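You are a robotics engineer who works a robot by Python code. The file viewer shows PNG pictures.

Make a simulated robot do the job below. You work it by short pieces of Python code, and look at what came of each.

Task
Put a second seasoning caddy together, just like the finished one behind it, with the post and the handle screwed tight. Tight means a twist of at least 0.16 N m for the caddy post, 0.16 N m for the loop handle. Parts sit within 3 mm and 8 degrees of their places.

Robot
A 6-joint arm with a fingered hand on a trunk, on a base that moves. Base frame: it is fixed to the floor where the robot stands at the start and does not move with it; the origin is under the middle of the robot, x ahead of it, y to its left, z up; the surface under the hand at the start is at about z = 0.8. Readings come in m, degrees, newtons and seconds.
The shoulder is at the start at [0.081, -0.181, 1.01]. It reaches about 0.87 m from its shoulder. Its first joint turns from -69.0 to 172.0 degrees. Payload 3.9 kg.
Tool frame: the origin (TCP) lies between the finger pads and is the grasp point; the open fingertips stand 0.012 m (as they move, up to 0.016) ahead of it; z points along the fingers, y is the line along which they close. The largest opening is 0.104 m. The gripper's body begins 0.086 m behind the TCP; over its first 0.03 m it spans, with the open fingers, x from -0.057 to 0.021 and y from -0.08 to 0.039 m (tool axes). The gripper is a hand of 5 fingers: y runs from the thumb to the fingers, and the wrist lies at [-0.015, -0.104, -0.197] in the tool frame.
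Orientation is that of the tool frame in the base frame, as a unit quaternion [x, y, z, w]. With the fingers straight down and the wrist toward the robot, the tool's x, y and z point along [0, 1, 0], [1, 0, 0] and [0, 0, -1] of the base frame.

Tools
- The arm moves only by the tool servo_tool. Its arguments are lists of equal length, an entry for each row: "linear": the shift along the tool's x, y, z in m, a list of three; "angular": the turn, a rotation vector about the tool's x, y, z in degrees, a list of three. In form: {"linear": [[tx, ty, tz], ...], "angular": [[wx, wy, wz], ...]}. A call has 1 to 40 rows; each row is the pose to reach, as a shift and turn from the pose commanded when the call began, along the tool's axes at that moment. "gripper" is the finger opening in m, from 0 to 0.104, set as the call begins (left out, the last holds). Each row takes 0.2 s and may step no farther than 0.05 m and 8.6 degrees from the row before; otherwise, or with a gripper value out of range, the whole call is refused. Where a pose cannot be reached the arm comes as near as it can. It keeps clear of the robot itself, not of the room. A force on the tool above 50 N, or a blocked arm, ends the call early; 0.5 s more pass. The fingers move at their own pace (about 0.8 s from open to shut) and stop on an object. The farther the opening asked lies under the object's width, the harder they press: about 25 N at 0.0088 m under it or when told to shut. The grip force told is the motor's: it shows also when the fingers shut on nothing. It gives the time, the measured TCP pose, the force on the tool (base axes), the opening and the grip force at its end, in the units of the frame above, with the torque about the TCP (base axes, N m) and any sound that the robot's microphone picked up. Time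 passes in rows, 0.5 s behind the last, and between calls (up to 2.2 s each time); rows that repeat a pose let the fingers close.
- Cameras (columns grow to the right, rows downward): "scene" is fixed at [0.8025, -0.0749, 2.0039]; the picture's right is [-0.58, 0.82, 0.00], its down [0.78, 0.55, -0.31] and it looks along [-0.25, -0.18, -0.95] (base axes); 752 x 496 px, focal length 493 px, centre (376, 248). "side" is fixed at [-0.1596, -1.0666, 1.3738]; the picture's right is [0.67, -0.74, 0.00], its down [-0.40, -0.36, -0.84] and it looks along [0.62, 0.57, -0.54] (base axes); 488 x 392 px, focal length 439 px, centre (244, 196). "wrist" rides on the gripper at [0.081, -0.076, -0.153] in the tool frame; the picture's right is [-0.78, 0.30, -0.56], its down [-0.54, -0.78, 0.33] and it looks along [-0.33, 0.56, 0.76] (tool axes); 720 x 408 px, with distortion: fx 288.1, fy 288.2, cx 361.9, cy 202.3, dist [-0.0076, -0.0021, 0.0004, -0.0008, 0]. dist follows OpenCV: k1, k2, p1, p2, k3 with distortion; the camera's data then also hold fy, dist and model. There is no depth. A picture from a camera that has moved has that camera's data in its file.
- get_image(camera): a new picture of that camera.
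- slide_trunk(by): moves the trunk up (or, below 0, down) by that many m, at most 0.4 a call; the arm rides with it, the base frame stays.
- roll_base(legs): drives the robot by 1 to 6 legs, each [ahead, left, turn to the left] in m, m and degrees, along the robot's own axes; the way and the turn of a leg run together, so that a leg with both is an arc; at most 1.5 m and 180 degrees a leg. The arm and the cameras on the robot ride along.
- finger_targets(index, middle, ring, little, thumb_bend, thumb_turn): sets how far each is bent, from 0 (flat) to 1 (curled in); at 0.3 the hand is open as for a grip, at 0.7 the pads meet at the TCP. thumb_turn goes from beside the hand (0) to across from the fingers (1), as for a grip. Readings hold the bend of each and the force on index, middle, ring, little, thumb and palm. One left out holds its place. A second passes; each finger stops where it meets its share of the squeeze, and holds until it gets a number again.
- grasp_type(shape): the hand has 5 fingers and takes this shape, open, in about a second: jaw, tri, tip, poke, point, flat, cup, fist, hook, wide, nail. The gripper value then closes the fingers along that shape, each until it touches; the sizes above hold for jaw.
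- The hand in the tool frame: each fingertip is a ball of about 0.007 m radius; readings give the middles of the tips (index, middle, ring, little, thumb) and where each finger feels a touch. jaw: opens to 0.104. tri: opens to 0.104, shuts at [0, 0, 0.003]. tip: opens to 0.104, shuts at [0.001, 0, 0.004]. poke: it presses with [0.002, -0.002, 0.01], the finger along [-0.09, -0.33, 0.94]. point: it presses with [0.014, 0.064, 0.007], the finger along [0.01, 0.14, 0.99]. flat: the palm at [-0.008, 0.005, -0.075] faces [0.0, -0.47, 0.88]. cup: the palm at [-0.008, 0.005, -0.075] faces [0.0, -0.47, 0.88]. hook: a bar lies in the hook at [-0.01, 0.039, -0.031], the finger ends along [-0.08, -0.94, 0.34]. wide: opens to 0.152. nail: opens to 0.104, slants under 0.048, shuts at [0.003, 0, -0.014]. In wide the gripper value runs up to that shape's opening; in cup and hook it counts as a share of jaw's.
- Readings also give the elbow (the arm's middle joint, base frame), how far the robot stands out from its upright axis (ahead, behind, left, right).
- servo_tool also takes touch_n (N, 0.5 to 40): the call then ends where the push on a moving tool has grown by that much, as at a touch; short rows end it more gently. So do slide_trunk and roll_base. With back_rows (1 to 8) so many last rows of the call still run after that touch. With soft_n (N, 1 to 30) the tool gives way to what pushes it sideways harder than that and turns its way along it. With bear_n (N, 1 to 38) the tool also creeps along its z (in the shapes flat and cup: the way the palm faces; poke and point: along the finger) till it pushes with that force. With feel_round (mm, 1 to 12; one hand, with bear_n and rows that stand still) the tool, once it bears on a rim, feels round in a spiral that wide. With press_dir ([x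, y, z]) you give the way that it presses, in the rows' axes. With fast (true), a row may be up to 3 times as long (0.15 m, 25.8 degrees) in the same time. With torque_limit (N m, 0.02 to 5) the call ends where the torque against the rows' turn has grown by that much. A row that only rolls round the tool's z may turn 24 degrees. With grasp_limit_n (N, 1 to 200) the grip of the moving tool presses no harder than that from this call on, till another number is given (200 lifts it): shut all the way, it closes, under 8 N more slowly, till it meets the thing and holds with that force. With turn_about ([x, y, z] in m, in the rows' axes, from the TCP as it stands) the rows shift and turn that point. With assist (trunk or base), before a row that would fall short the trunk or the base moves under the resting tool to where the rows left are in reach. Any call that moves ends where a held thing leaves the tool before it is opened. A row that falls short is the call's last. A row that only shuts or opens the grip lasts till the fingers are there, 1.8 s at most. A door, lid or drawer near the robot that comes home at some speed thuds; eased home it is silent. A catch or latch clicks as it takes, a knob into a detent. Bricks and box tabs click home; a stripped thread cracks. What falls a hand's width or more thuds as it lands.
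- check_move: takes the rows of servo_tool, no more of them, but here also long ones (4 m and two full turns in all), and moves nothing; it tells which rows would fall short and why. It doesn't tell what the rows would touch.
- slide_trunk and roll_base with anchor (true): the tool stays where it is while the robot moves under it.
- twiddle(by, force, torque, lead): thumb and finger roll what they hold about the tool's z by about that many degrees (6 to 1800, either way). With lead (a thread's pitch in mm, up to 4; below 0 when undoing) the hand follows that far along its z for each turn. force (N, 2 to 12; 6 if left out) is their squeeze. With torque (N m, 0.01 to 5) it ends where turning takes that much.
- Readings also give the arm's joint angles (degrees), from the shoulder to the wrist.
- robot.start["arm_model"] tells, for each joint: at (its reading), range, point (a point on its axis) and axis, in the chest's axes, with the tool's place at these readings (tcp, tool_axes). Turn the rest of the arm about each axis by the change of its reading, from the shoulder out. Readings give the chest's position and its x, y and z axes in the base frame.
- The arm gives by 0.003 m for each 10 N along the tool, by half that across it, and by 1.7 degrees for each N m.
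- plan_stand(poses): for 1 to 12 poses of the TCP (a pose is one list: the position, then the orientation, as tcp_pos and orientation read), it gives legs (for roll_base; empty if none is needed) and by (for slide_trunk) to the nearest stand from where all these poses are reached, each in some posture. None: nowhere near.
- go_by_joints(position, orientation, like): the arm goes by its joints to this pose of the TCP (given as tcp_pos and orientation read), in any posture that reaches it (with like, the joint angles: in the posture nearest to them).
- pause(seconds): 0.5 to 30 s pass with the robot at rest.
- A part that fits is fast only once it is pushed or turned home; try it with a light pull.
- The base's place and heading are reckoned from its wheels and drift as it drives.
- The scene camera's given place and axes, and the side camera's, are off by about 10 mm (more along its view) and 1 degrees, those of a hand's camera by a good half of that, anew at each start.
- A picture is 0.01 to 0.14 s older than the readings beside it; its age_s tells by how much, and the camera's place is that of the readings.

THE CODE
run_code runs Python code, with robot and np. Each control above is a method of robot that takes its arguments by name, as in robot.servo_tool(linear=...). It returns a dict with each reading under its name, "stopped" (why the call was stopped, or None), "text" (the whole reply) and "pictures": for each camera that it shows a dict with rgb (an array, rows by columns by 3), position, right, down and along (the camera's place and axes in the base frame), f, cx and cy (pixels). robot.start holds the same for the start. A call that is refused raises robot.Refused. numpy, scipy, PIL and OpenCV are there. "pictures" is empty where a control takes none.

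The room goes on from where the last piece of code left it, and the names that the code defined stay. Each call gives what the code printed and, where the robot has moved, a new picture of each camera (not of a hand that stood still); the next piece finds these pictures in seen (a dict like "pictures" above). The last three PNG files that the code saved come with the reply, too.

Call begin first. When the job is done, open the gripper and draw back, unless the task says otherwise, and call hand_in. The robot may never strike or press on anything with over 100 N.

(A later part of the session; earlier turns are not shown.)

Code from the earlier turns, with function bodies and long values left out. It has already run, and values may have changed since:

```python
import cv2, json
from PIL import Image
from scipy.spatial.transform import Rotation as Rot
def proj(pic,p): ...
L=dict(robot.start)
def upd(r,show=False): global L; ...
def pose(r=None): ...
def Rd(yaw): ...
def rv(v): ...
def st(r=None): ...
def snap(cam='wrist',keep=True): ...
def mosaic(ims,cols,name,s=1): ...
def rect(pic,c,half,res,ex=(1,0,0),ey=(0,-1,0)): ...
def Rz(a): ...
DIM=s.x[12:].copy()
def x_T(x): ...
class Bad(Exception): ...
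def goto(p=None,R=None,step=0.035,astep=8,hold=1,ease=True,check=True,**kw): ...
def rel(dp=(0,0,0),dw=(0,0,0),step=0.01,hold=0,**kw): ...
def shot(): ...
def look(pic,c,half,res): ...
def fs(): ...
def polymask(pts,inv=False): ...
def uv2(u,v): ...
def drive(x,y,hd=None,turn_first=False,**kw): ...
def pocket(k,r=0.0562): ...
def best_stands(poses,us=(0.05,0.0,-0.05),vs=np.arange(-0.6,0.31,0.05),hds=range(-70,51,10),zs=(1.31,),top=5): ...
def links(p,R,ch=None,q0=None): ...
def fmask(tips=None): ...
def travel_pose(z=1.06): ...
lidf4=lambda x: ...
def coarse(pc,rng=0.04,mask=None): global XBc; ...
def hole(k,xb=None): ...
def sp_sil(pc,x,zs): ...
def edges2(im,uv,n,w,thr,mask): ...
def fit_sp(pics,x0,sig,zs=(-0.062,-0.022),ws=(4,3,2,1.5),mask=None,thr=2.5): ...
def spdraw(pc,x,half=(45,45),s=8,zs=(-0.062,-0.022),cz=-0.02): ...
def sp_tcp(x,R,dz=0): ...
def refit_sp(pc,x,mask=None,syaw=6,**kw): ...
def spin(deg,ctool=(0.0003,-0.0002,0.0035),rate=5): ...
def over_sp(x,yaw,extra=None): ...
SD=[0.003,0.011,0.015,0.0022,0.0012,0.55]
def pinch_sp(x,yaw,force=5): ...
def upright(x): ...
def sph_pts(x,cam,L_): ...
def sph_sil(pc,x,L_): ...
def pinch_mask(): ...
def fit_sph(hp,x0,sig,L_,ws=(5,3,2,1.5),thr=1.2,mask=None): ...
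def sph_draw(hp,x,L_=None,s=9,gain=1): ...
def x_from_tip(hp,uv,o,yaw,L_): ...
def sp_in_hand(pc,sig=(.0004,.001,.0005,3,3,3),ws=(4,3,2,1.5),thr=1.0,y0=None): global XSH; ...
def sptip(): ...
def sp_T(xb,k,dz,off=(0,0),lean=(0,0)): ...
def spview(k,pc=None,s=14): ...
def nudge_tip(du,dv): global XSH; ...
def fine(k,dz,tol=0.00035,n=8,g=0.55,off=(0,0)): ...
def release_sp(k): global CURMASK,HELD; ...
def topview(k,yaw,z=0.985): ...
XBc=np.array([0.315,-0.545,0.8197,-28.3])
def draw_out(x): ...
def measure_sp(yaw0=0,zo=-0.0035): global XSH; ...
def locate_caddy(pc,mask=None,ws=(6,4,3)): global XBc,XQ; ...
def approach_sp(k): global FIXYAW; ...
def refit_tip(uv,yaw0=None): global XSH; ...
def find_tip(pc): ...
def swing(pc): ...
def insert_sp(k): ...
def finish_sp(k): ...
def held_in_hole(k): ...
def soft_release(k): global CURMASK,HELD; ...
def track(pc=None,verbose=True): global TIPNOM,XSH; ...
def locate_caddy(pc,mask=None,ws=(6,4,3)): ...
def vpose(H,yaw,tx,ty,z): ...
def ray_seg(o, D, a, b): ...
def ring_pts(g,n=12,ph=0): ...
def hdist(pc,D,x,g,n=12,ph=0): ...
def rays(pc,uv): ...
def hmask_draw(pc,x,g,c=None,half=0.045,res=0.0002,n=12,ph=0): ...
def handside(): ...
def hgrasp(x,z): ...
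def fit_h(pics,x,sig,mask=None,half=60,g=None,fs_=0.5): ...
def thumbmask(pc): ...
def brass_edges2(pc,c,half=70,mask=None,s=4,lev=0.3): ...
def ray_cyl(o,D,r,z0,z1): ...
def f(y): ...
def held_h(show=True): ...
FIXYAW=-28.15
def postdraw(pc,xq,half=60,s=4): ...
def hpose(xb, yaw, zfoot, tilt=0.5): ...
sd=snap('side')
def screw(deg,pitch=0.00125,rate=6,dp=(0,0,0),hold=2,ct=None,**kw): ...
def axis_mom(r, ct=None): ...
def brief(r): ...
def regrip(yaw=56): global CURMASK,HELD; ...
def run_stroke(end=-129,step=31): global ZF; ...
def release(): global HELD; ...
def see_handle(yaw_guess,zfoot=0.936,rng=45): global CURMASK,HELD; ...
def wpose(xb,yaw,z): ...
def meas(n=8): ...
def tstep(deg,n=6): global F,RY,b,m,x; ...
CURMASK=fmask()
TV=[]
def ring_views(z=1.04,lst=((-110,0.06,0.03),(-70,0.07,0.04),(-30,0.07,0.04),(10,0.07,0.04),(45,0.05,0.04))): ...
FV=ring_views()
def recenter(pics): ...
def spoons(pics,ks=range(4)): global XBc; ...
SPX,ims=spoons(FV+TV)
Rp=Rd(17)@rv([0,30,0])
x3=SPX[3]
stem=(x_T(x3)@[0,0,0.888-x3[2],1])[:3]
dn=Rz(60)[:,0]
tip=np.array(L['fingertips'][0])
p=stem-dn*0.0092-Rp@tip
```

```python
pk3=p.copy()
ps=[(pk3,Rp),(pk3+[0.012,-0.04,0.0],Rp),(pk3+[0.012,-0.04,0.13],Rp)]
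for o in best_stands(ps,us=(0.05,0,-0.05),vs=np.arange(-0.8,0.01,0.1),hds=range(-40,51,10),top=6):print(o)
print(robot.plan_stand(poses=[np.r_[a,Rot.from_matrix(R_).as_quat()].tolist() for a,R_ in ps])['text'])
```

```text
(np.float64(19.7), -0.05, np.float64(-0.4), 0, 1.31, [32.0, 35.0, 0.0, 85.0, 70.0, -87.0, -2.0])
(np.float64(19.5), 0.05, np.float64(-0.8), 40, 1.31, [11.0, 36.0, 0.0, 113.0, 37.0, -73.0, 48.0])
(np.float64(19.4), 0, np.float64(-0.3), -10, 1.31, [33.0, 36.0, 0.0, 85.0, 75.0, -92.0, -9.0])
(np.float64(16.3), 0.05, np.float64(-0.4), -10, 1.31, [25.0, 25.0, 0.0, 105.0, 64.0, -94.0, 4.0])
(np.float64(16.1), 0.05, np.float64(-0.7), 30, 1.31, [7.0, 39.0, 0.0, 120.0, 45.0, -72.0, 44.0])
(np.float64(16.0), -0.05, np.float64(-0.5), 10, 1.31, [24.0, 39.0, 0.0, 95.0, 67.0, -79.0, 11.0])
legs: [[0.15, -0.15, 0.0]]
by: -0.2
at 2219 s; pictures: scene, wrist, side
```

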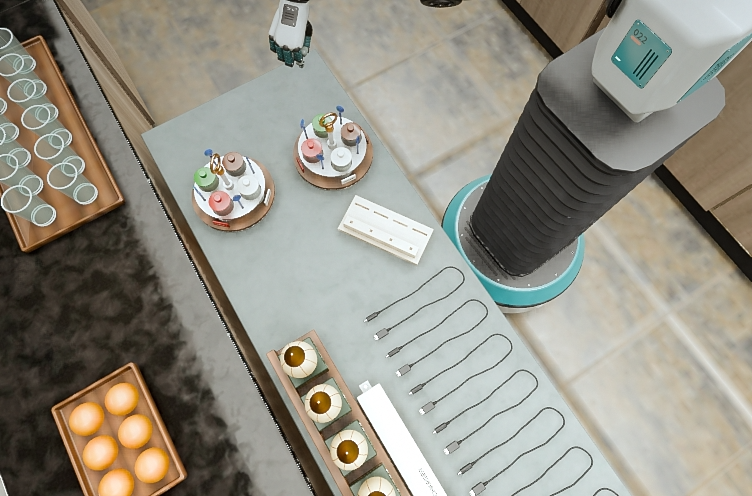

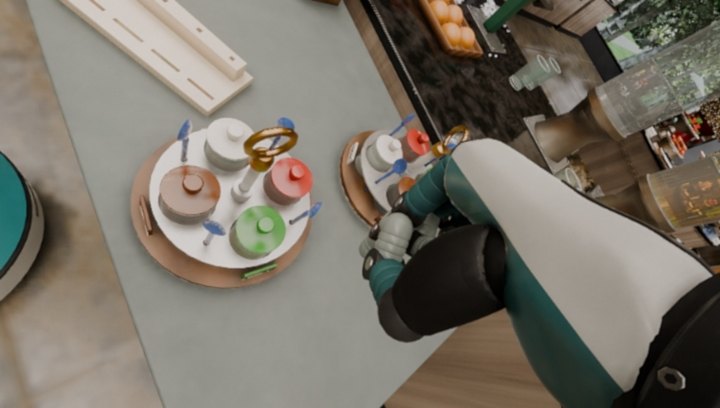

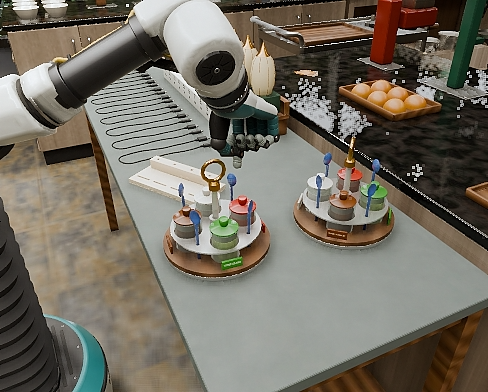

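```python
C_old=XBc.copy()
goto([0.26,-0.66,1.08],Rd(0));travel_pose(1.08);sx,sy=uv2(0,-0.3);drive(sx,sy,-10)
goto([0.27,-0.635,1.06],Rd(0),hold=2);CURMASK=fmask()|polymask([(360,235),(385,205),(420,200),(420,345),(380,335),(362,280)]);pc=shot()
try:coarse(pc)
except Bad as e:print(e)
XBc[3]=FIXYAW;print(locate_caddy(pc,CURMASK),XQ)
im=rect(pc,np.r_[XBc[:2],0.904],0.09,0.0003).copy()
for k in range(4):
    q=pocket(k)[:2]-XBc[:2];cv2.circle(im,(int(300+q[0]/0.0003),int(300-q[1]/0.0003)),int(0.008/0.0003),(0,255,255),1)
Image.fromarray(im).save('a.png')
```

```text
odo [-0.1179, -0.2684, -10.2] uv [-0.0057 -0.2931]
coarse 0.0005 0.0065 3585.7236
yaw (np.float32(115.122), np.float64(-2.0))
(array([  0.3167,  -0.5437,   0.8196, -28.15  ]), np.float64(0.08549354567159179), 58) [  0.316   -0.5434   0.8534 -28.2   ]
at 2228 s; pictures: scene, wrist, side, a.png
```

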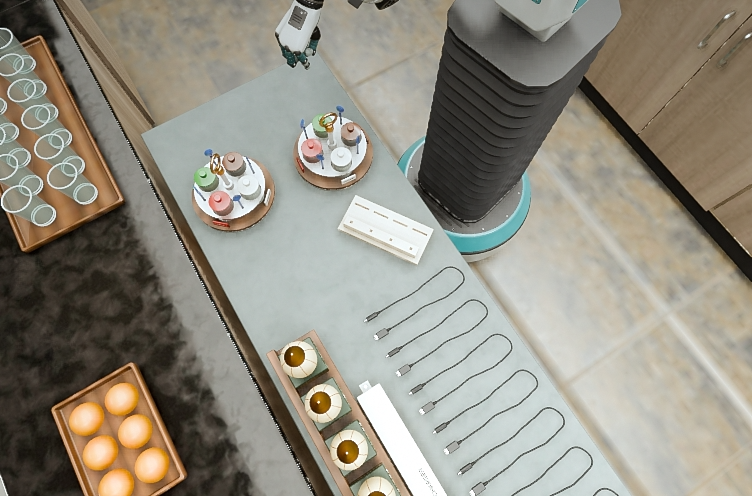

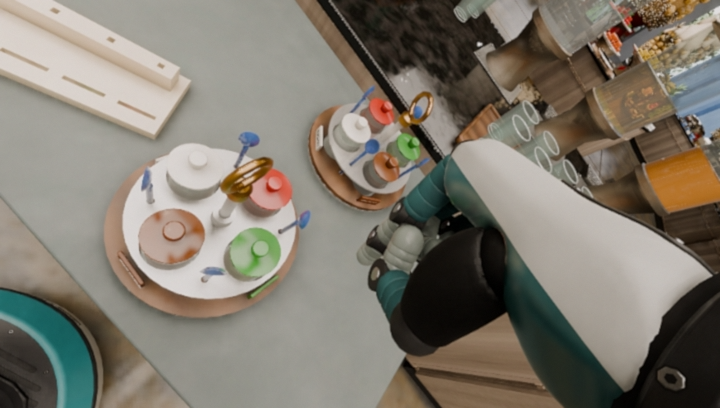

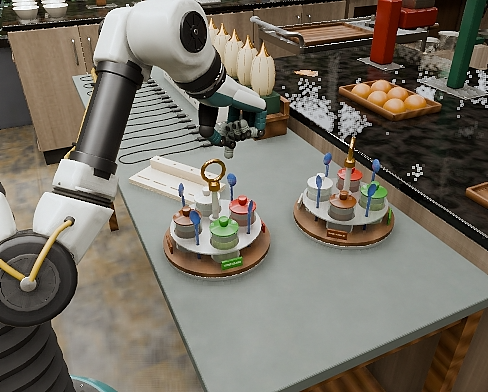

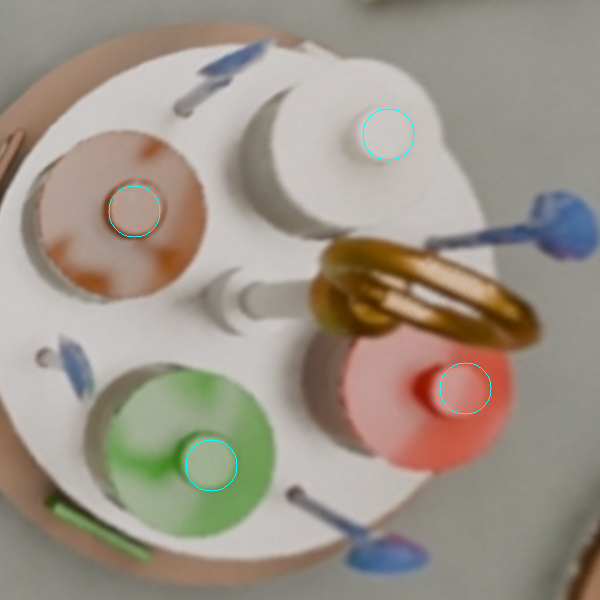

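```python
x3=SPX[3].copy();x3[:2]+=XBc[:2]-C_old[:2]
stem=(x_T(x3)@[0,0,0.888-x3[2],1])[:3];tip=np.array(L['fingertips'][0]);pk3=stem-dn*0.0092-Rp@tip
goto(pk3+[0.0,-0.05,0.16],Rp);print(links(pk3,Rp))
goto(pk3+[0.0,-0.05,0.0],Rp,step=0.02,touch_n=2,hold=2);st()
p1=shot()
goto(pk3-dn*0.012+[0.002,-0.006,0],Rp,step=0.006,touch_n=1.5,hold=2);st();fs()
p2=shot();sd=snap('side')
mosaic([spdraw(p1,x3,(60,60),5),spdraw(p2,x3,(60,60),5),look(sd,stem+[0,0,0.02],0.075,0.00025)[:600,:600]],3,'a.png',0.8)
```

```text
(array([ 24.,  27.,   0.,  80.,  67., -83., -19.]), array([[-0.124, -0.385,  1.304],
       [-0.137, -0.454,  1.304],
       [-0.021, -0.626,  1.045],
       [ 0.073, -0.665,  1.042],
       [ 0.264, -0.763,  1.053],
       [ 0.289, -0.732,  1.015]]))
p [ 0.331  -0.6762  0.8899] yaw 17.1 z [-0.147  0.474 -0.868] F [0.3, 0.1, 1.0] M [0.03, 0.01, -0.01] w 0.0001 g 0.1 q [28.9, 30.6, 0.0, 69.7, 70.1, -84.1, -25.5]
p [ 0.3299 -0.6425  0.8897] yaw 17.0 z [-0.141  0.479 -0.866] F [-0.1, -0.4, -0.1] M [0.01, 0.01, 0.01] w 0.0001 g 0.1 q [24.4, 28.7, 0.0, 77.9, 68.8, -82.8, -20.6]
w 0.0001 g 0.1 ff [0.1, 0.0, 0.0, 0.0, 0.1, 0.0] tips [[2.8, 0.9, 3.3], [-8.4, -4.3, -47.8], [6.1, -2.9, -40.9]] F [-0.1, -0.4, -0.1] M [0.01, 0.01, 0.01]
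at 2239 s; pictures: scene, wrist, side, a.png
```

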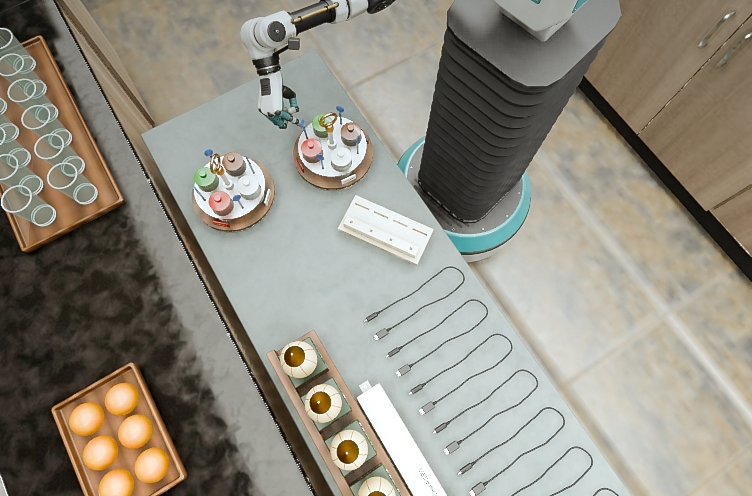

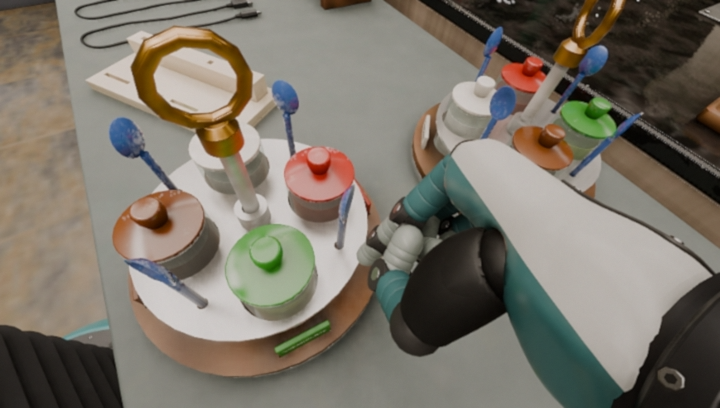

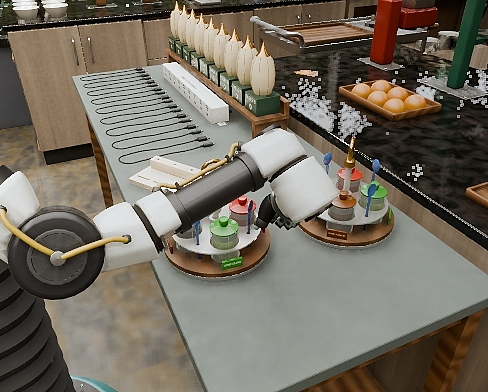

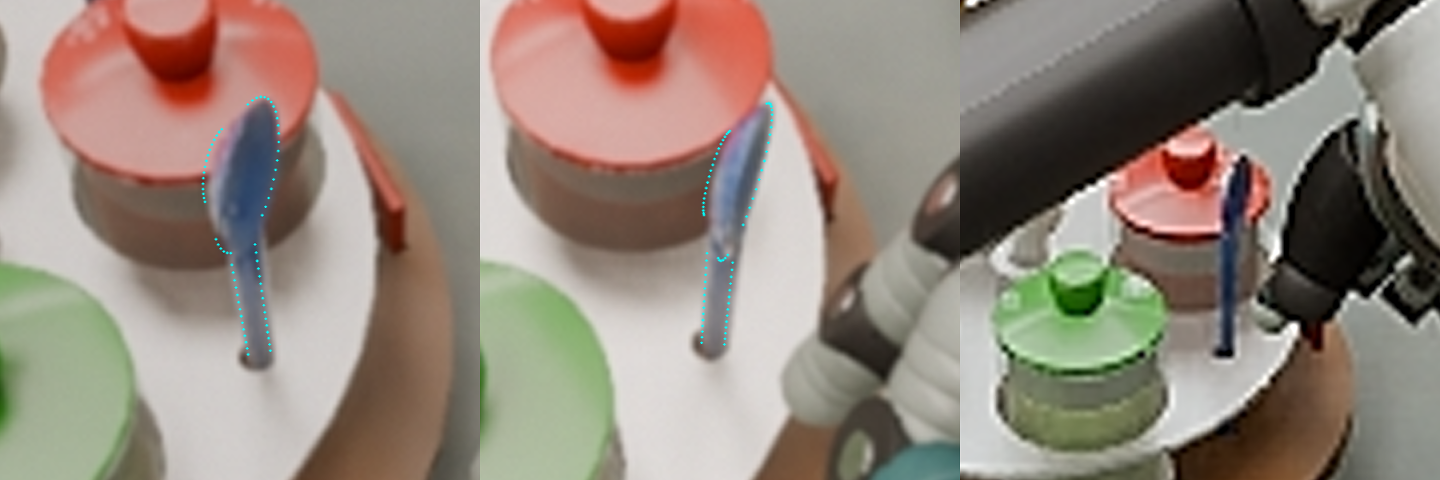

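```python
srel=stem-np.r_[XBc[:2],0]
def tipgap():
    pc=shot();xb,m,n=locate_caddy(pc,CURMASK);t=(pc['T']@np.r_[L['fingertips'][0],1])[:3];e=t-(srel+np.r_[xb[:2],0])
    print('tip along %.1f across %.1f dz %.1f'%(e@dn*1000,e@np.cross([0,0,1],dn)*1000,e[2]*1000),'fit %.2f %d'%(m,n),L['finger forces']);xs=x3.copy();xs[:2]=x3[:2]-(stem[:2]-srel[:2])+xb[:2]
    return e,spdraw(pc,xs,(45,45),6)
ims=[]
for want in(-0.016,-0.0115):
    e,a=tipgap();rel(dn*want-e,step=0.002,hold=2,touch_n=1.5)
e,a=tipgap();mosaic([a],1,'a.png')
```

```text
tip along -24.5 across -5.7 dz 0.1 fit 0.16 47 [0.1, 0.0, 0.0, 0.0, 0.1, 0.0]
tip along -17.2 across 0.7 dz -0.1 fit 0.12 41 [0.0, 0.0, 0.1, 0.0, 0.0, 0.1]
tip along -11.4 across -0.2 dz 0.6 fit 0.15 38 [0.0, 0.0, 0.0, 0.0, 0.0, 0.0]
at 2243 s; pictures: scene, wrist, side, a.png
```

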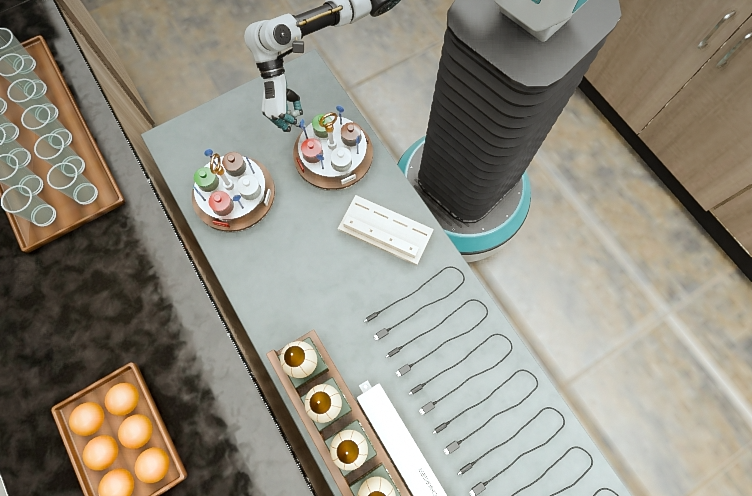

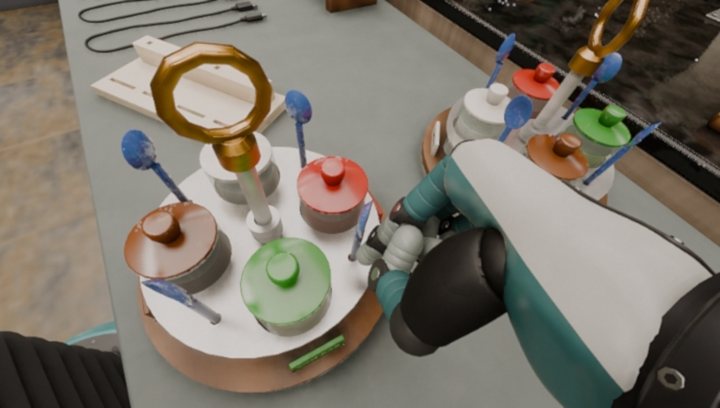

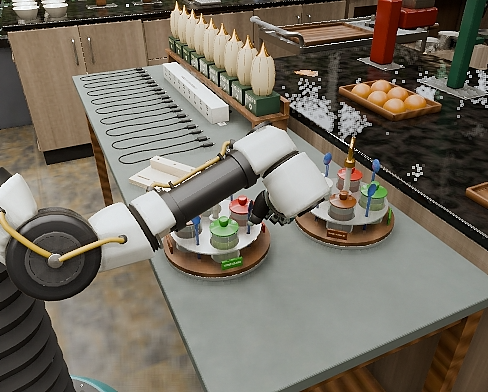

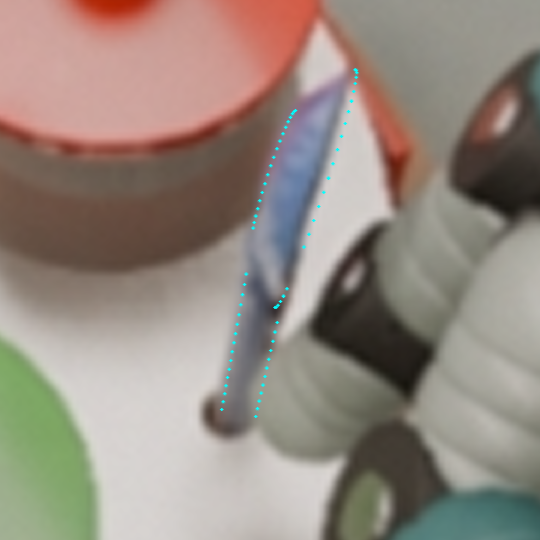

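```python
ims=[]
for i in range(6):
    rel(dn*0.001,step=0.0004,hold=3);e,a=tipgap();ims.append(a)
    if e@dn>-0.0077:break
mosaic(ims,3,'a.png',0.8)
```

```text
tip along -10.1 across 0.0 dz 1.6 fit 0.12 37 [0.0, 0.0, 0.0, 0.1, 0.1, 0.0]
tip along -9.0 across 0.1 dz 0.3 fit 0.08 35 [0.0, 0.1, 0.0, 0.1, 0.1, 0.1]
tip along -7.8 across 0.3 dz 1.5 fit 0.12 36 [0.0, 0.0, 0.0, 0.0, 0.1, 0.0]
tip along -7.8 across 0.3 dz 1.5 fit 0.11 36 [0.0, 0.1, 0.0, 0.0, 0.1, 0.1]
tip along -6.9 across 0.1 dz 0.5 fit 0.09 37 [0.1, 0.0, 0.1, 0.1, 0.1, 0.0]
at 2249 s; pictures: scene, wrist, side, a.png
```

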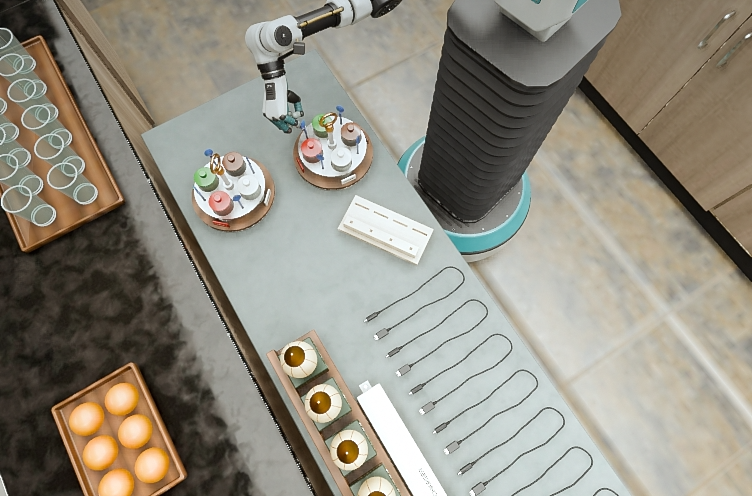

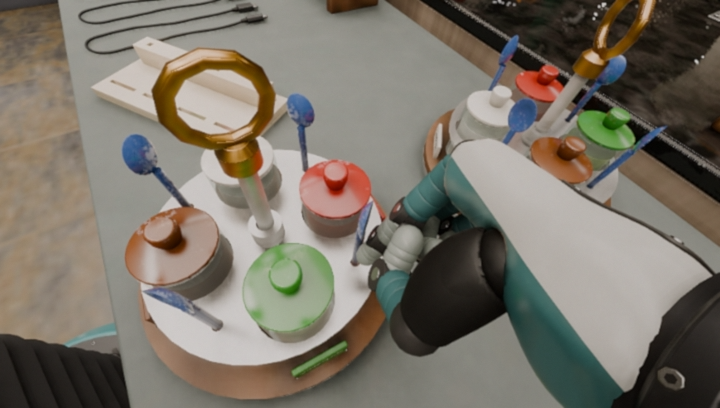

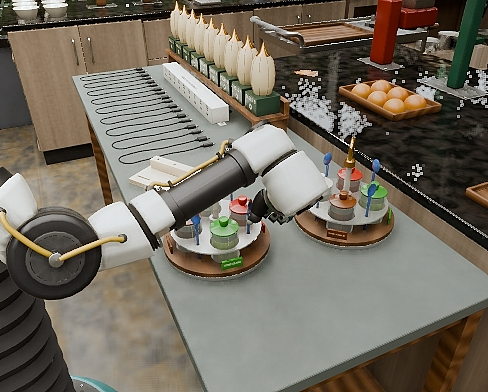

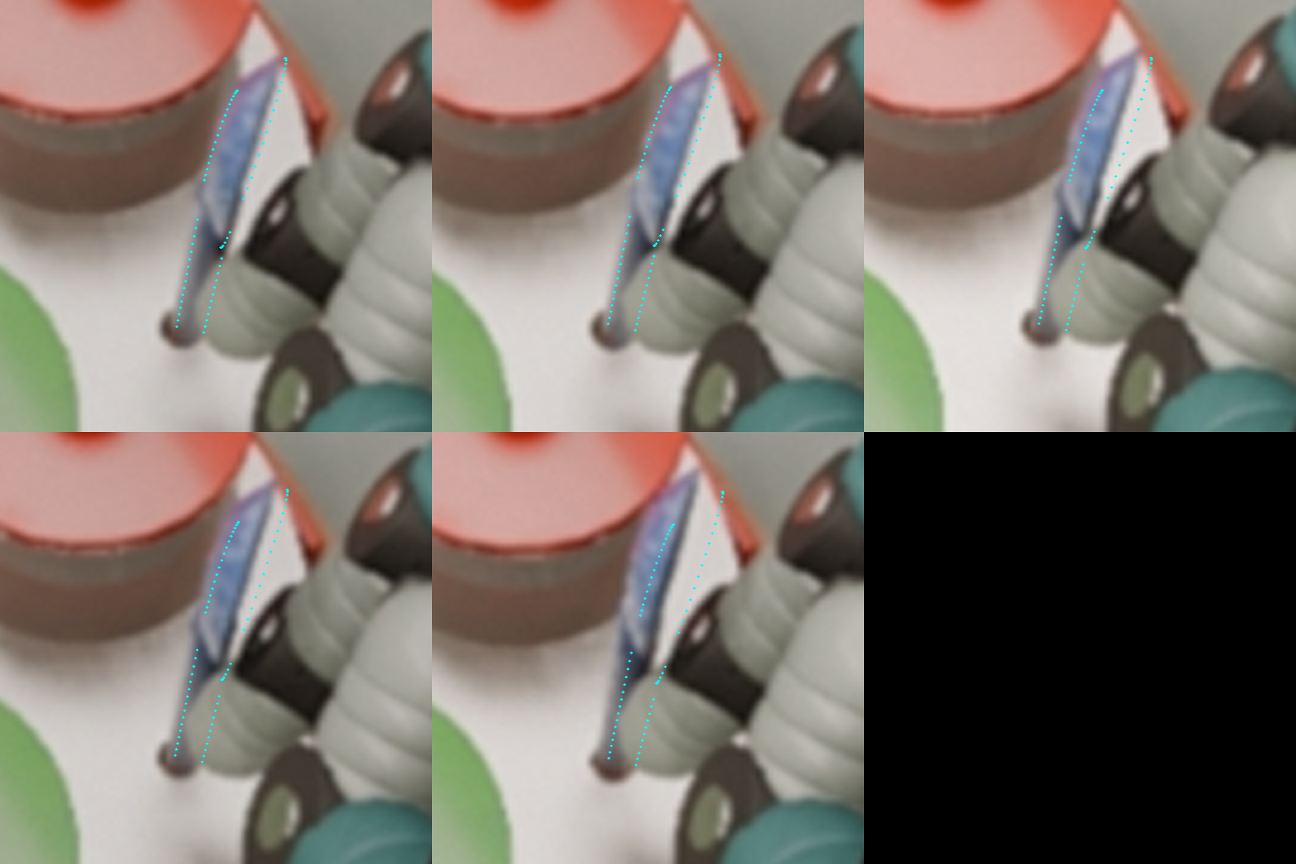

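```python
ims=[]
rel(-dn*0.002,step=0.0003,hold=3);e,a=tipgap();ims.append(a)
rel(-dn*0.004,step=0.001,hold=3);e,a=tipgap();ims.append(a);q1=shot()
rel([0.0,-0.035,0],step=0.006,hold=2);e,a=tipgap();ims.append(a);q2=shot()
mosaic(ims,3,'a.png',0.8)
```

```text
tip along -8.1 across 0.2 dz -0.3 fit 0.11 34 [0.0, 0.0, 0.0, 0.0, 0.0, 0.1]
tip along -12.5 across 0.2 dz 1.6 fit 0.11 39 [0.1, 0.1, 0.0, 0.0, 0.1, 0.0]
tip along -42.5 across -17.9 dz 0.7 fit 0.14 60 [0.0, 0.0, 0.0, 0.1, 0.1, 0.0]
at 2254 s; pictures: scene, wrist, side, a.png
```

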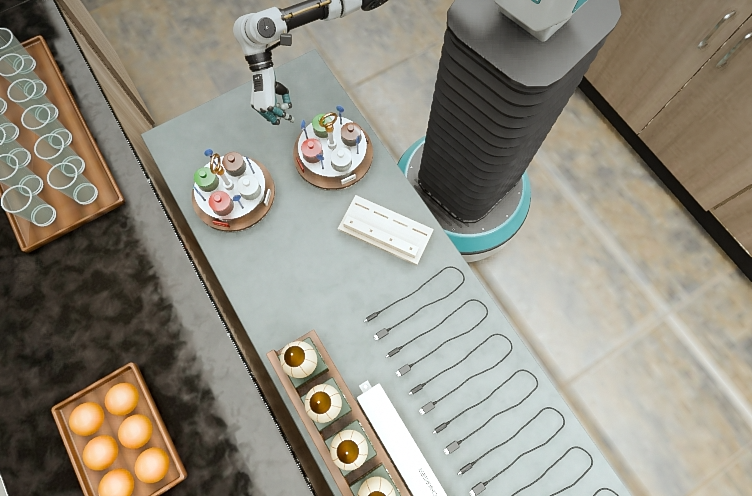

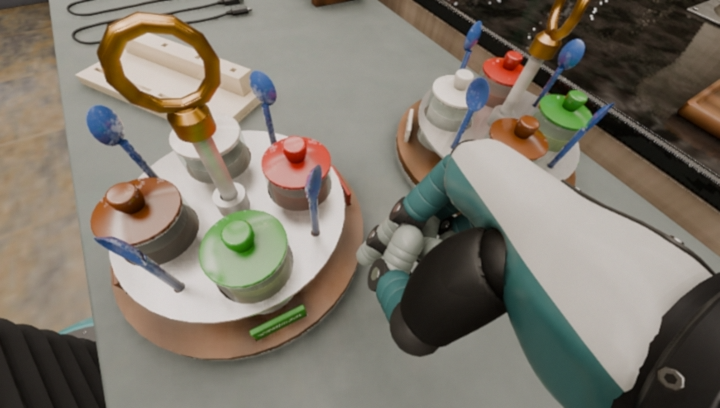

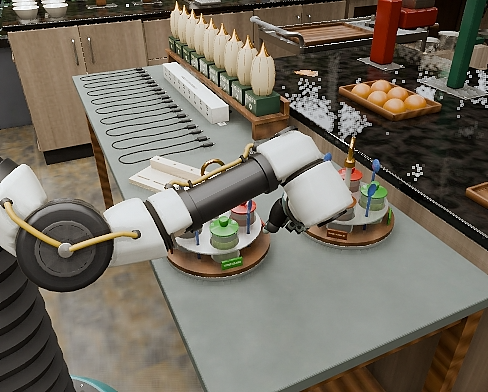

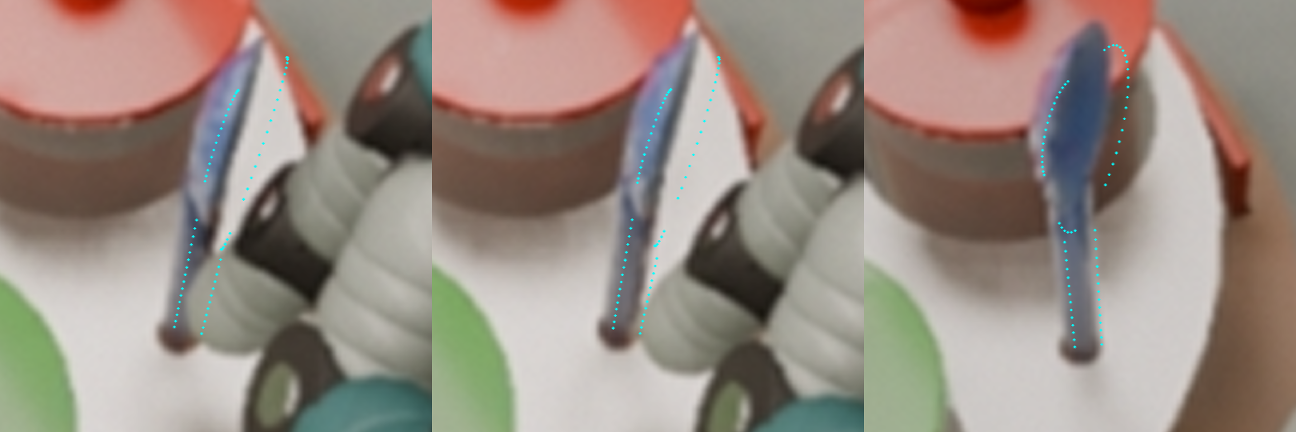

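```python
rel([0,-0.012,0.16],step=0.02,touch_n=3);goto([0.33,-0.68,1.06],Rd(-10))
im=topview(3,-20,1.05);Image.fromarray(im).save('a.png')
x1=SPX[1].copy();x1[:2]+=XBc[:2]-C_old[:2];stem=(x_T(x1)@[0,0,0.888-x1[2],1])[:3];dn=Rz(20)[:,0]
def lean(k,th):
    a=np.radians(XBc[3]+45+90*k);inw=-np.array([np.cos(a),np.sin(a),0]);return rv(np.cross([0,0,-1.],inw)*th)
for ps_,th in((-73,25),(-50,27),(-30,29)):
    R_=lean(1,th)@Rd(ps_);p=stem-dn*0.0092-R_@[0.014,0.064,0.0];print(ps_,R_[:,2].round(2),p.round(3),'wrist',(p+R_@[-0.015,-0.104,-0.197]).round(3))
    for o in best_stands([(p,R_),(p+[-0.02,0.04,0.13],R_)],us=(0.05,0,-0.05,-0.1),vs=np.arange(-0.3,0.51,0.1),hds=range(-60,21,10),top=3):print('  ',o)
```

```text
[  0.3172  -0.5431   0.8192 -28.15  ] 0.13493132324685925 31
-73 [ 0.12 -0.4  -0.91] [ 0.256 -0.427  0.861] wrist [ 0.19  -0.261  0.996]
   (np.float64(24.9), -0.1, np.float64(0.2), -20, 1.31, [-0.0, 30.0, 0.0, 108.0, -23.0, -74.0, 63.0])
   (np.float64(21.8), -0.1, np.float64(0.1), -10, 1.31, [-7.0, 25.0, 0.0, 118.0, -33.0, -86.0, 67.0])
   (np.float64(19.7), 0, np.float64(0.2), -30, 1.31, [-7.0, 22.0, 0.0, 119.0, -26.0, -71.0, 54.0])
-50 [ 0.13 -0.43 -0.89] [ 0.237 -0.444  0.864] wrist [ 0.135 -0.298  0.999]
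   (np.float64(20.7), -0.1, np.float64(0.1), -20, 1.31, [-5.0, 22.0, 0.0, 119.0, -23.0, -68.0, 38.0])
   (np.float64(13.3), -0.05, np.float64(0.2), -30, 1.31, [-6.0, 34.0, 0.0, 115.0, -9.0, -58.0, 38.0])
   (np.float64(12.8), 0, np.float64(0.2), -40, 1.31, [-1.0, 20.0, 0.0, 118.0, -7.0, -58.0, 19.0])
-30 [ 0.14 -0.46 -0.87] [ 0.226 -0.463  0.87 ] wrist [ 0.103 -0.34   1.011]
   (np.float64(18.1), 0.05, np.float64(0.2), -50, 1.31, [2.0, 25.0, 0.0, 120.0, 20.0, -58.0, -13.0])
   (np.float64(16.0), -0.1, np.float64(0.1), -30, 1.31, [4.0, 17.0, 0.0, 117.0, -4.0, -62.0, 1.0])
   (np.float64(15.5), 0.05, np.float64(0.3), -60, 1.31, [22.0, 19.0, 0.0, 97.0, 33.0, -59.0, -35.0])
at 2265 s; pictures: scene, wrist, side, a.png
```

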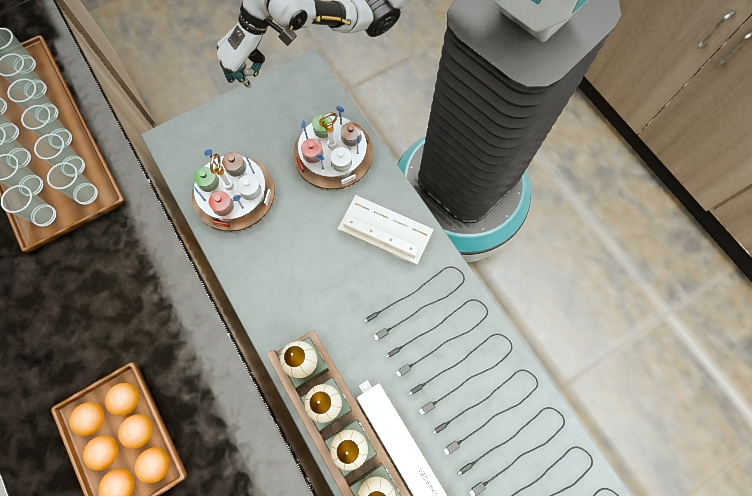

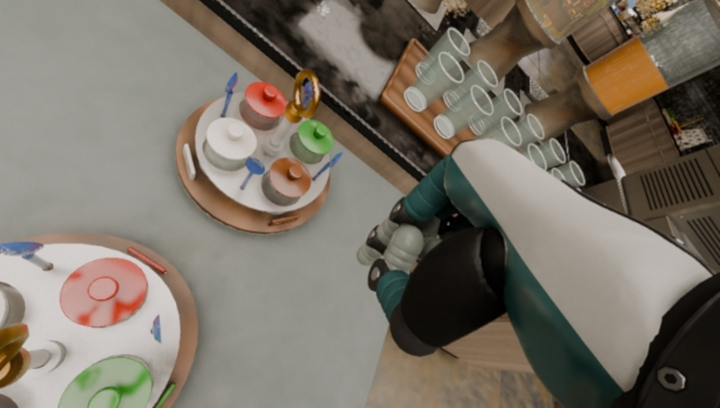

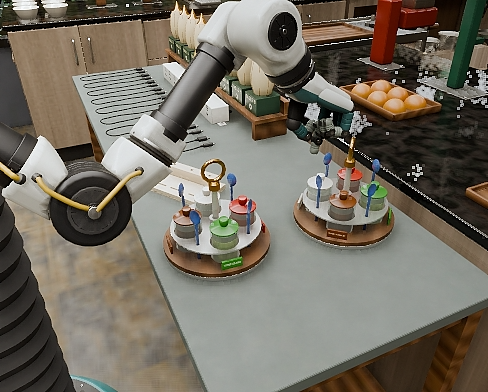

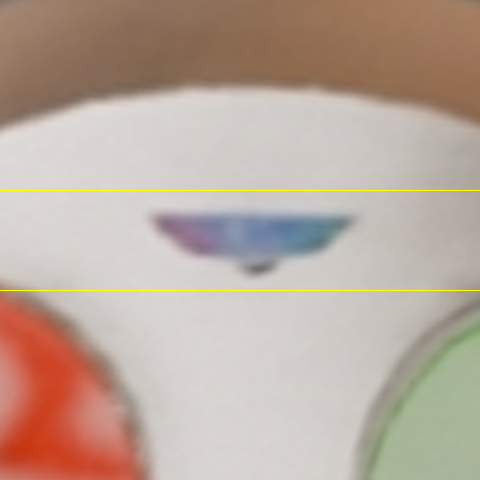

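```python
C_old2=XBc.copy()
rel([0,0,0.035]);travel_pose(1.085);sx,sy=uv2(-0.04,0.2);drive(sx,sy,-26)
upd(robot.grasp_type(shape='point'));upd(robot.pause(seconds=1.5));print(np.round(np.array(L['fingertips'])*1000,1),L['bend'])
goto([0.24,-0.56,1.07],Rd(-60),hold=2);CURMASK=fmask()|polymask([(360,235),(385,205),(420,200),(420,345),(380,335),(362,280)]);pc=shot()
try:coarse(pc)
except Bad as e:print(e)
XBc[3]=FIXYAW;print(locate_caddy(pc,CURMASK),XQ)
im=rect(pc,np.r_[XBc[:2],0.904],0.09,0.0003).copy()
for k in range(4):
    q=pocket(k)[:2]-XBc[:2];cv2.circle(im,(int(300+q[0]/0.0003),int(300-q[1]/0.0003)),int(0.008/0.0003),(0,255,255),1)
Image.fromarray(im).save('a.png')
```

```text
odo [0.0334, 0.1865, -25.8] uv [-0.0408  0.185 ]
[[ 13.1  59.    2.9]
 [-10.   -7.4 -57.1]
 [-25.3  -9.8 -61.6]
 [-37.3  -9.7 -67. ]
 [ 17.8  31.9 -27.2]] [0.29, 1.0, 1.0, 1.0, 0.99, 0.87]
coarse -0.01 -0.0085 3410.945
yaw (np.float32(119.3901), np.float64(-0.75))
(array([  0.3087,  -0.5521,   0.8208, -28.15  ]), np.float64(0.07557411209542451), 65) [  0.308   -0.5519   0.8546 -28.2   ]
at 2277 s; pictures: scene, wrist, side, a.png
```

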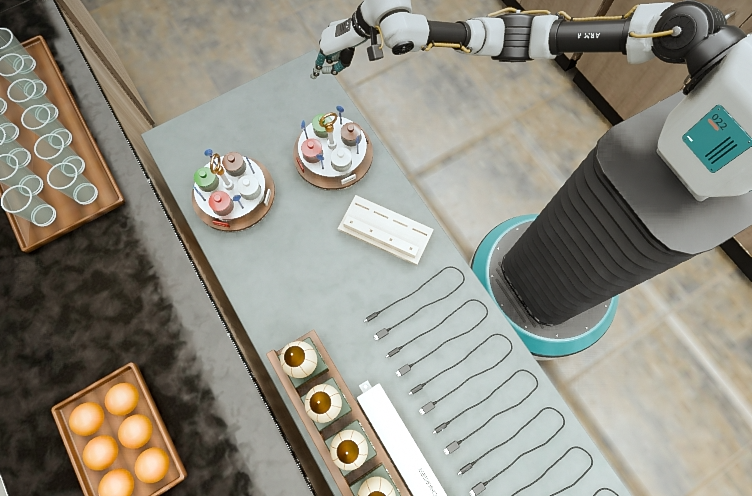

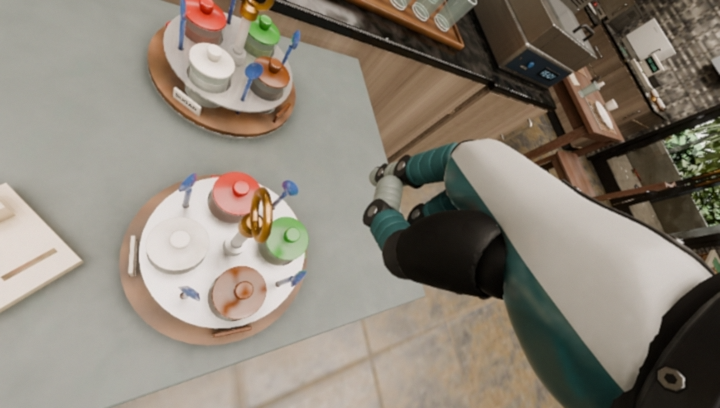

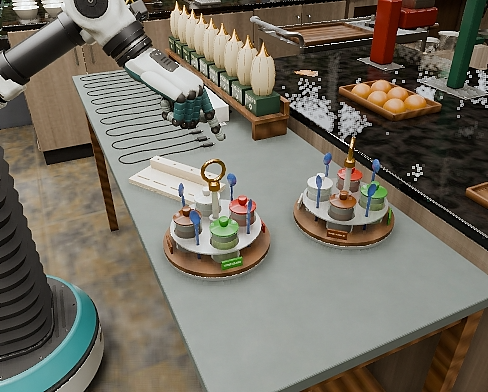

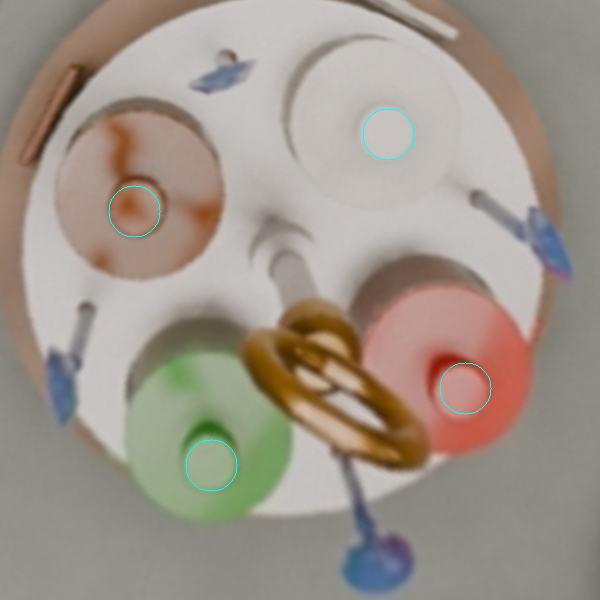

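```python
x3=SPX[1].copy();x3[:2]+=XBc[:2]-C_old[:2]
stem=(x_T(x3)@[0,0,0.880-x3[2],1])[:3];srel=stem-np.r_[XBc[:2],0];tip=np.array(L['fingertips'][0])
outw=Rz(107)[:,0];Rq=rv(np.cross([0,0,-1.],dn)*10)@lean(1,30)@Rd(-73);pk1=stem-dn*0.0092-Rq@tip;print(Rq[:,2],pk1,links(pk1,Rq))
goto(pk1+outw*0.05+[0,0,0.2],Rd(-70));goto(pk1+outw*0.045+[0,0,0.13],Rq)
goto(pk1+outw*0.04-dn*0.008+[0,0,0.012],Rq,step=0.015,touch_n=2,hold=2);st()
e,a=tipgap();sd=snap('side')
mosaic([a,look(sd,stem+[0,0,0.02],0.081,0.0003)[:540,:540]],2,'a.png')
```

```text
[ 0.2866 -0.427  -0.8576] [ 0.2551 -0.439   0.8517] (array([ -4.,  22.,   0.,  83., -45., -40.,  90.]), array([[-0.004,  0.081,  1.305],
       [-0.035,  0.019,  1.305],
       [-0.082, -0.093,  0.996],
       [-0.009, -0.146,  0.95 ],
       [ 0.166, -0.27 ,  0.968],
       [ 0.185, -0.317,  0.946]]))
p [ 0.2352 -0.4041  0.8642] yaw -78.7 z [ 0.281 -0.431 -0.857] F [-0.5, 0.4, -0.3] M [0.01, -0.03, -0.01] w 0.0001 g 0.1 q [-10.6, 20.4, 0.0, 93.5, -45.0, -45.1, 87.9]
tip along -15.9 across 38.1 dz 12.4 fit 0.14 44 [0.1, 0.0, 0.0, 0.0, 0.1, 0.0]
at 2286 s; pictures: scene, wrist, side, a.png
```

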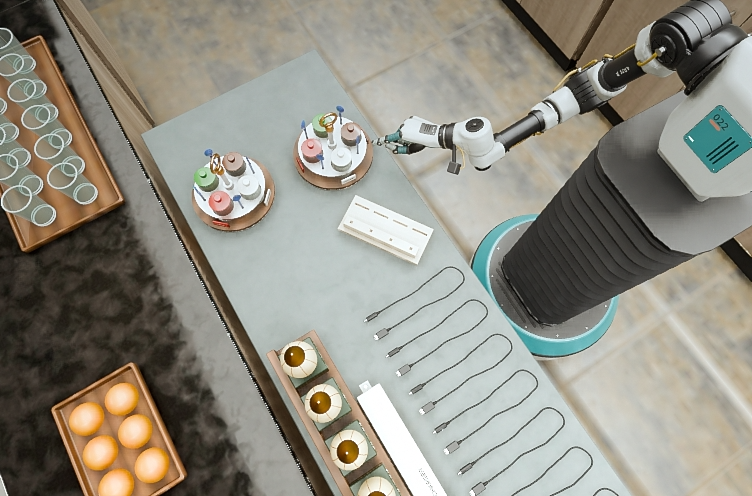

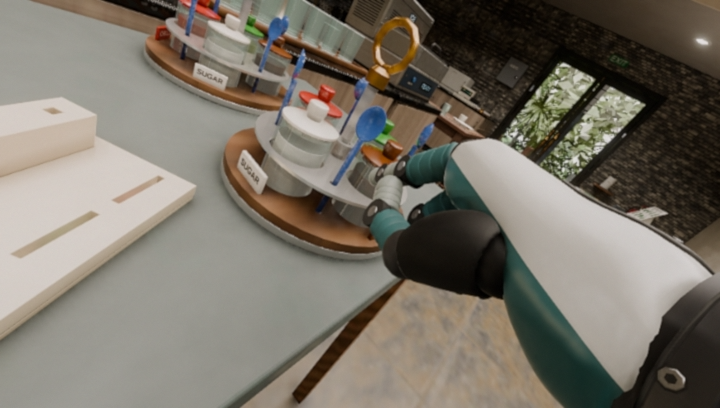

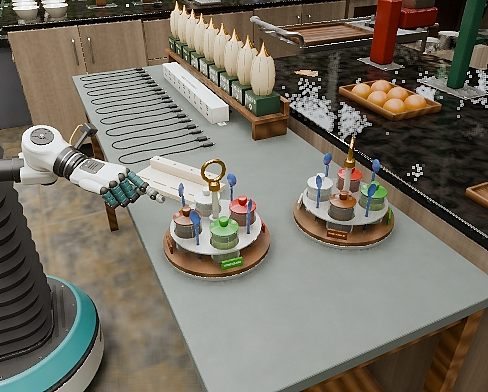

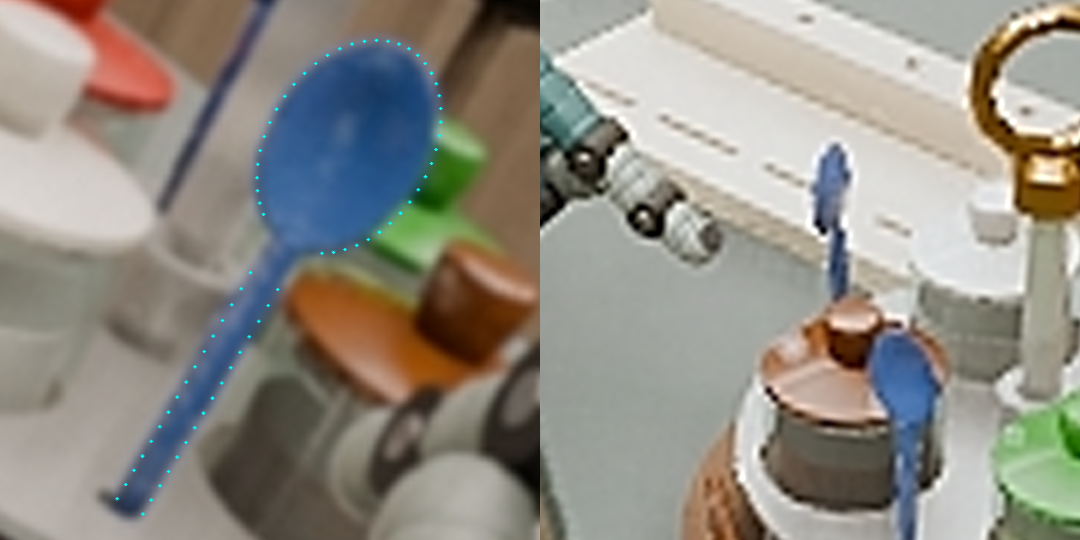

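```python
cr=np.cross([0,0,1],dn)
rel(-dn*0.0135+cr*0.02-e,step=0.004,hold=2,touch_n=1.5);e,a=tipgap()
rel(-dn*0.0135+cr*0.006-e,step=0.003,hold=2,touch_n=1.5);e,a=tipgap()
rel(-dn*0.0125-e,step=0.002,hold=2,touch_n=1.5);e,a=tipgap();sd=snap('side');st()
mosaic([a,look(sd,stem+[0,0,0.02],0.081,0.0003)[:540,:540]],2,'a.png')
```

```text
tip along -13.9 across 19.9 dz -0.5 fit 0.11 38 [0.0, 0.1, 0.1, 0.1, 0.0, 0.0]
tip along -12.9 across 0.6 dz 1.4 fit 0.25 41 [0.0, 0.1, 0.0, 0.0, 0.0, 0.0]
tip along -12.6 across 1.2 dz -0.8 fit 0.23 41 [0.0, 0.1, 0.0, 0.0, 0.0, 0.1]
p [ 0.2496 -0.4327  0.8507] yaw -78.7 z [ 0.283 -0.431 -0.857] F [0.4, -0.3, -0.5] M [0.01, 0.0, -0.04] w 0.0001 g 0.0 q [-5.3, 21.2, 0.0, 85.0, -45.4, -41.2, 89.7]
at 2291 s; pictures: scene, wrist, side, a.png
```

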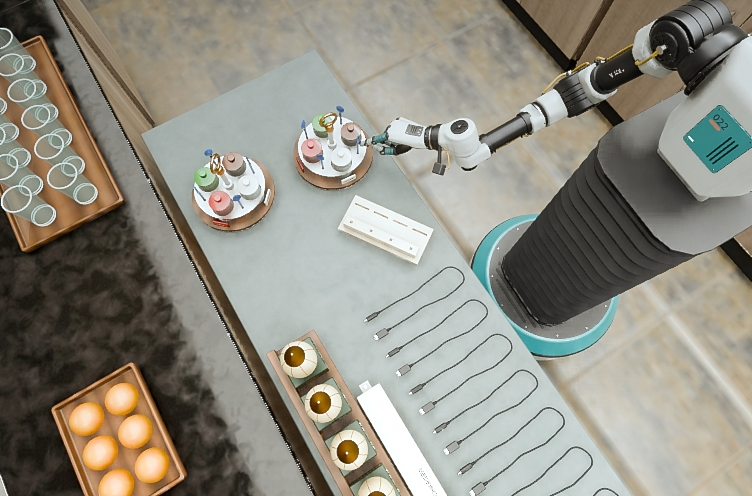

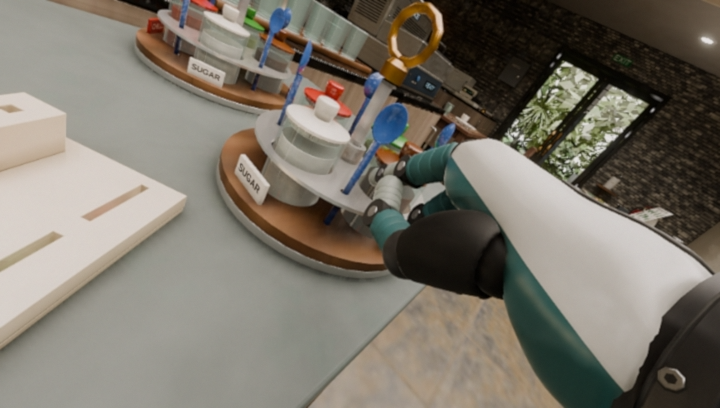

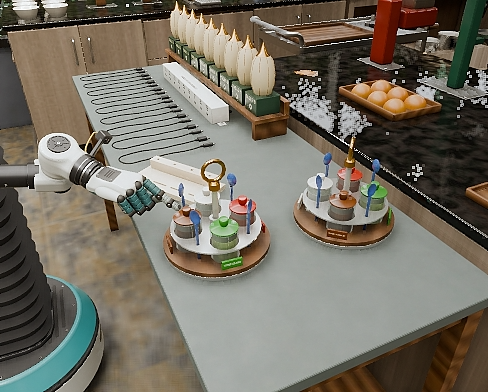

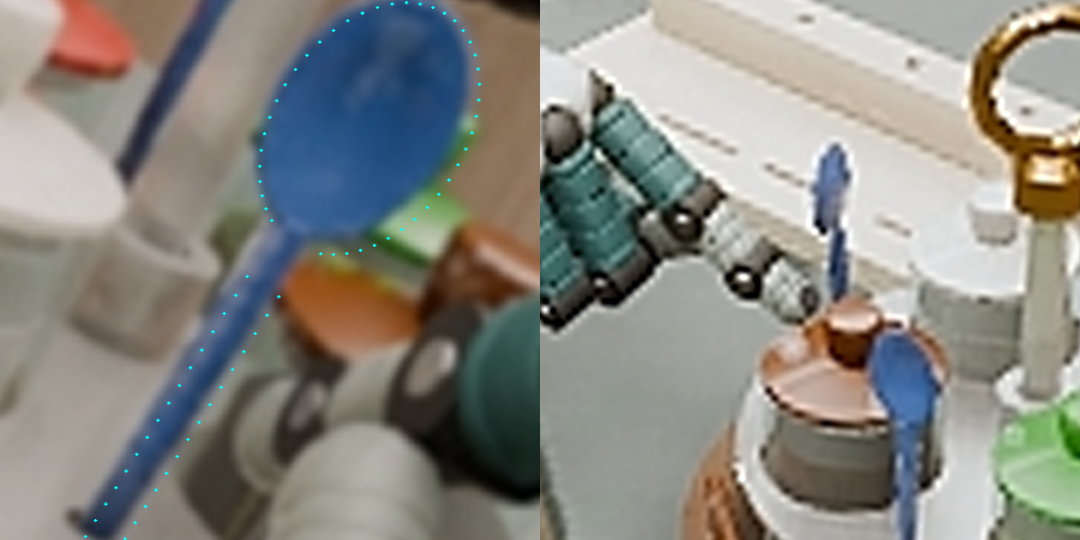

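```python
XBc[:2]=stem[:2]-srel[:2]
def tipgap():
    pc=shot();t=(pc['T']@np.r_[L['fingertips'][0],1])[:3];e=t-stem
    print('tip along %.1f across %.1f dz %.1f'%(e@dn*1000,e@cr*1000,e[2]*1000),L['finger forces'])
    im=rect(pc,stem+[0,0,0.012],(0.03,0.048),0.00015,-dn,(0,0,-1)).copy();u=int(200+(hole(1)-stem)@(-dn)/0.00015);cv2.line(im,(u,0),(u,640),(255,255,0),1)
    return e,im
e,a0=tipgap()
rel(-dn*0.0122+cr*0.001-e,step=0.002,hold=2,touch_n=1.5);e,a1=tipgap();sd=snap('side')
mosaic([a0,a1,cv2.resize(look(sd,stem+[0,0,0.02],(0.05,0.08),0.00025),a1.shape[1::-1])],3,'a.png')
```

```text
tip along -12.7 across 7.6 dz -0.8 [0.0, 0.1, 0.0, 0.0, 0.0, 0.1]
tip along -12.0 across 0.3 dz -0.5 [0.0, 0.0, 0.0, 0.0, 0.0, 0.0]
at 2292 s; pictures: scene, wrist, side, a.png
```

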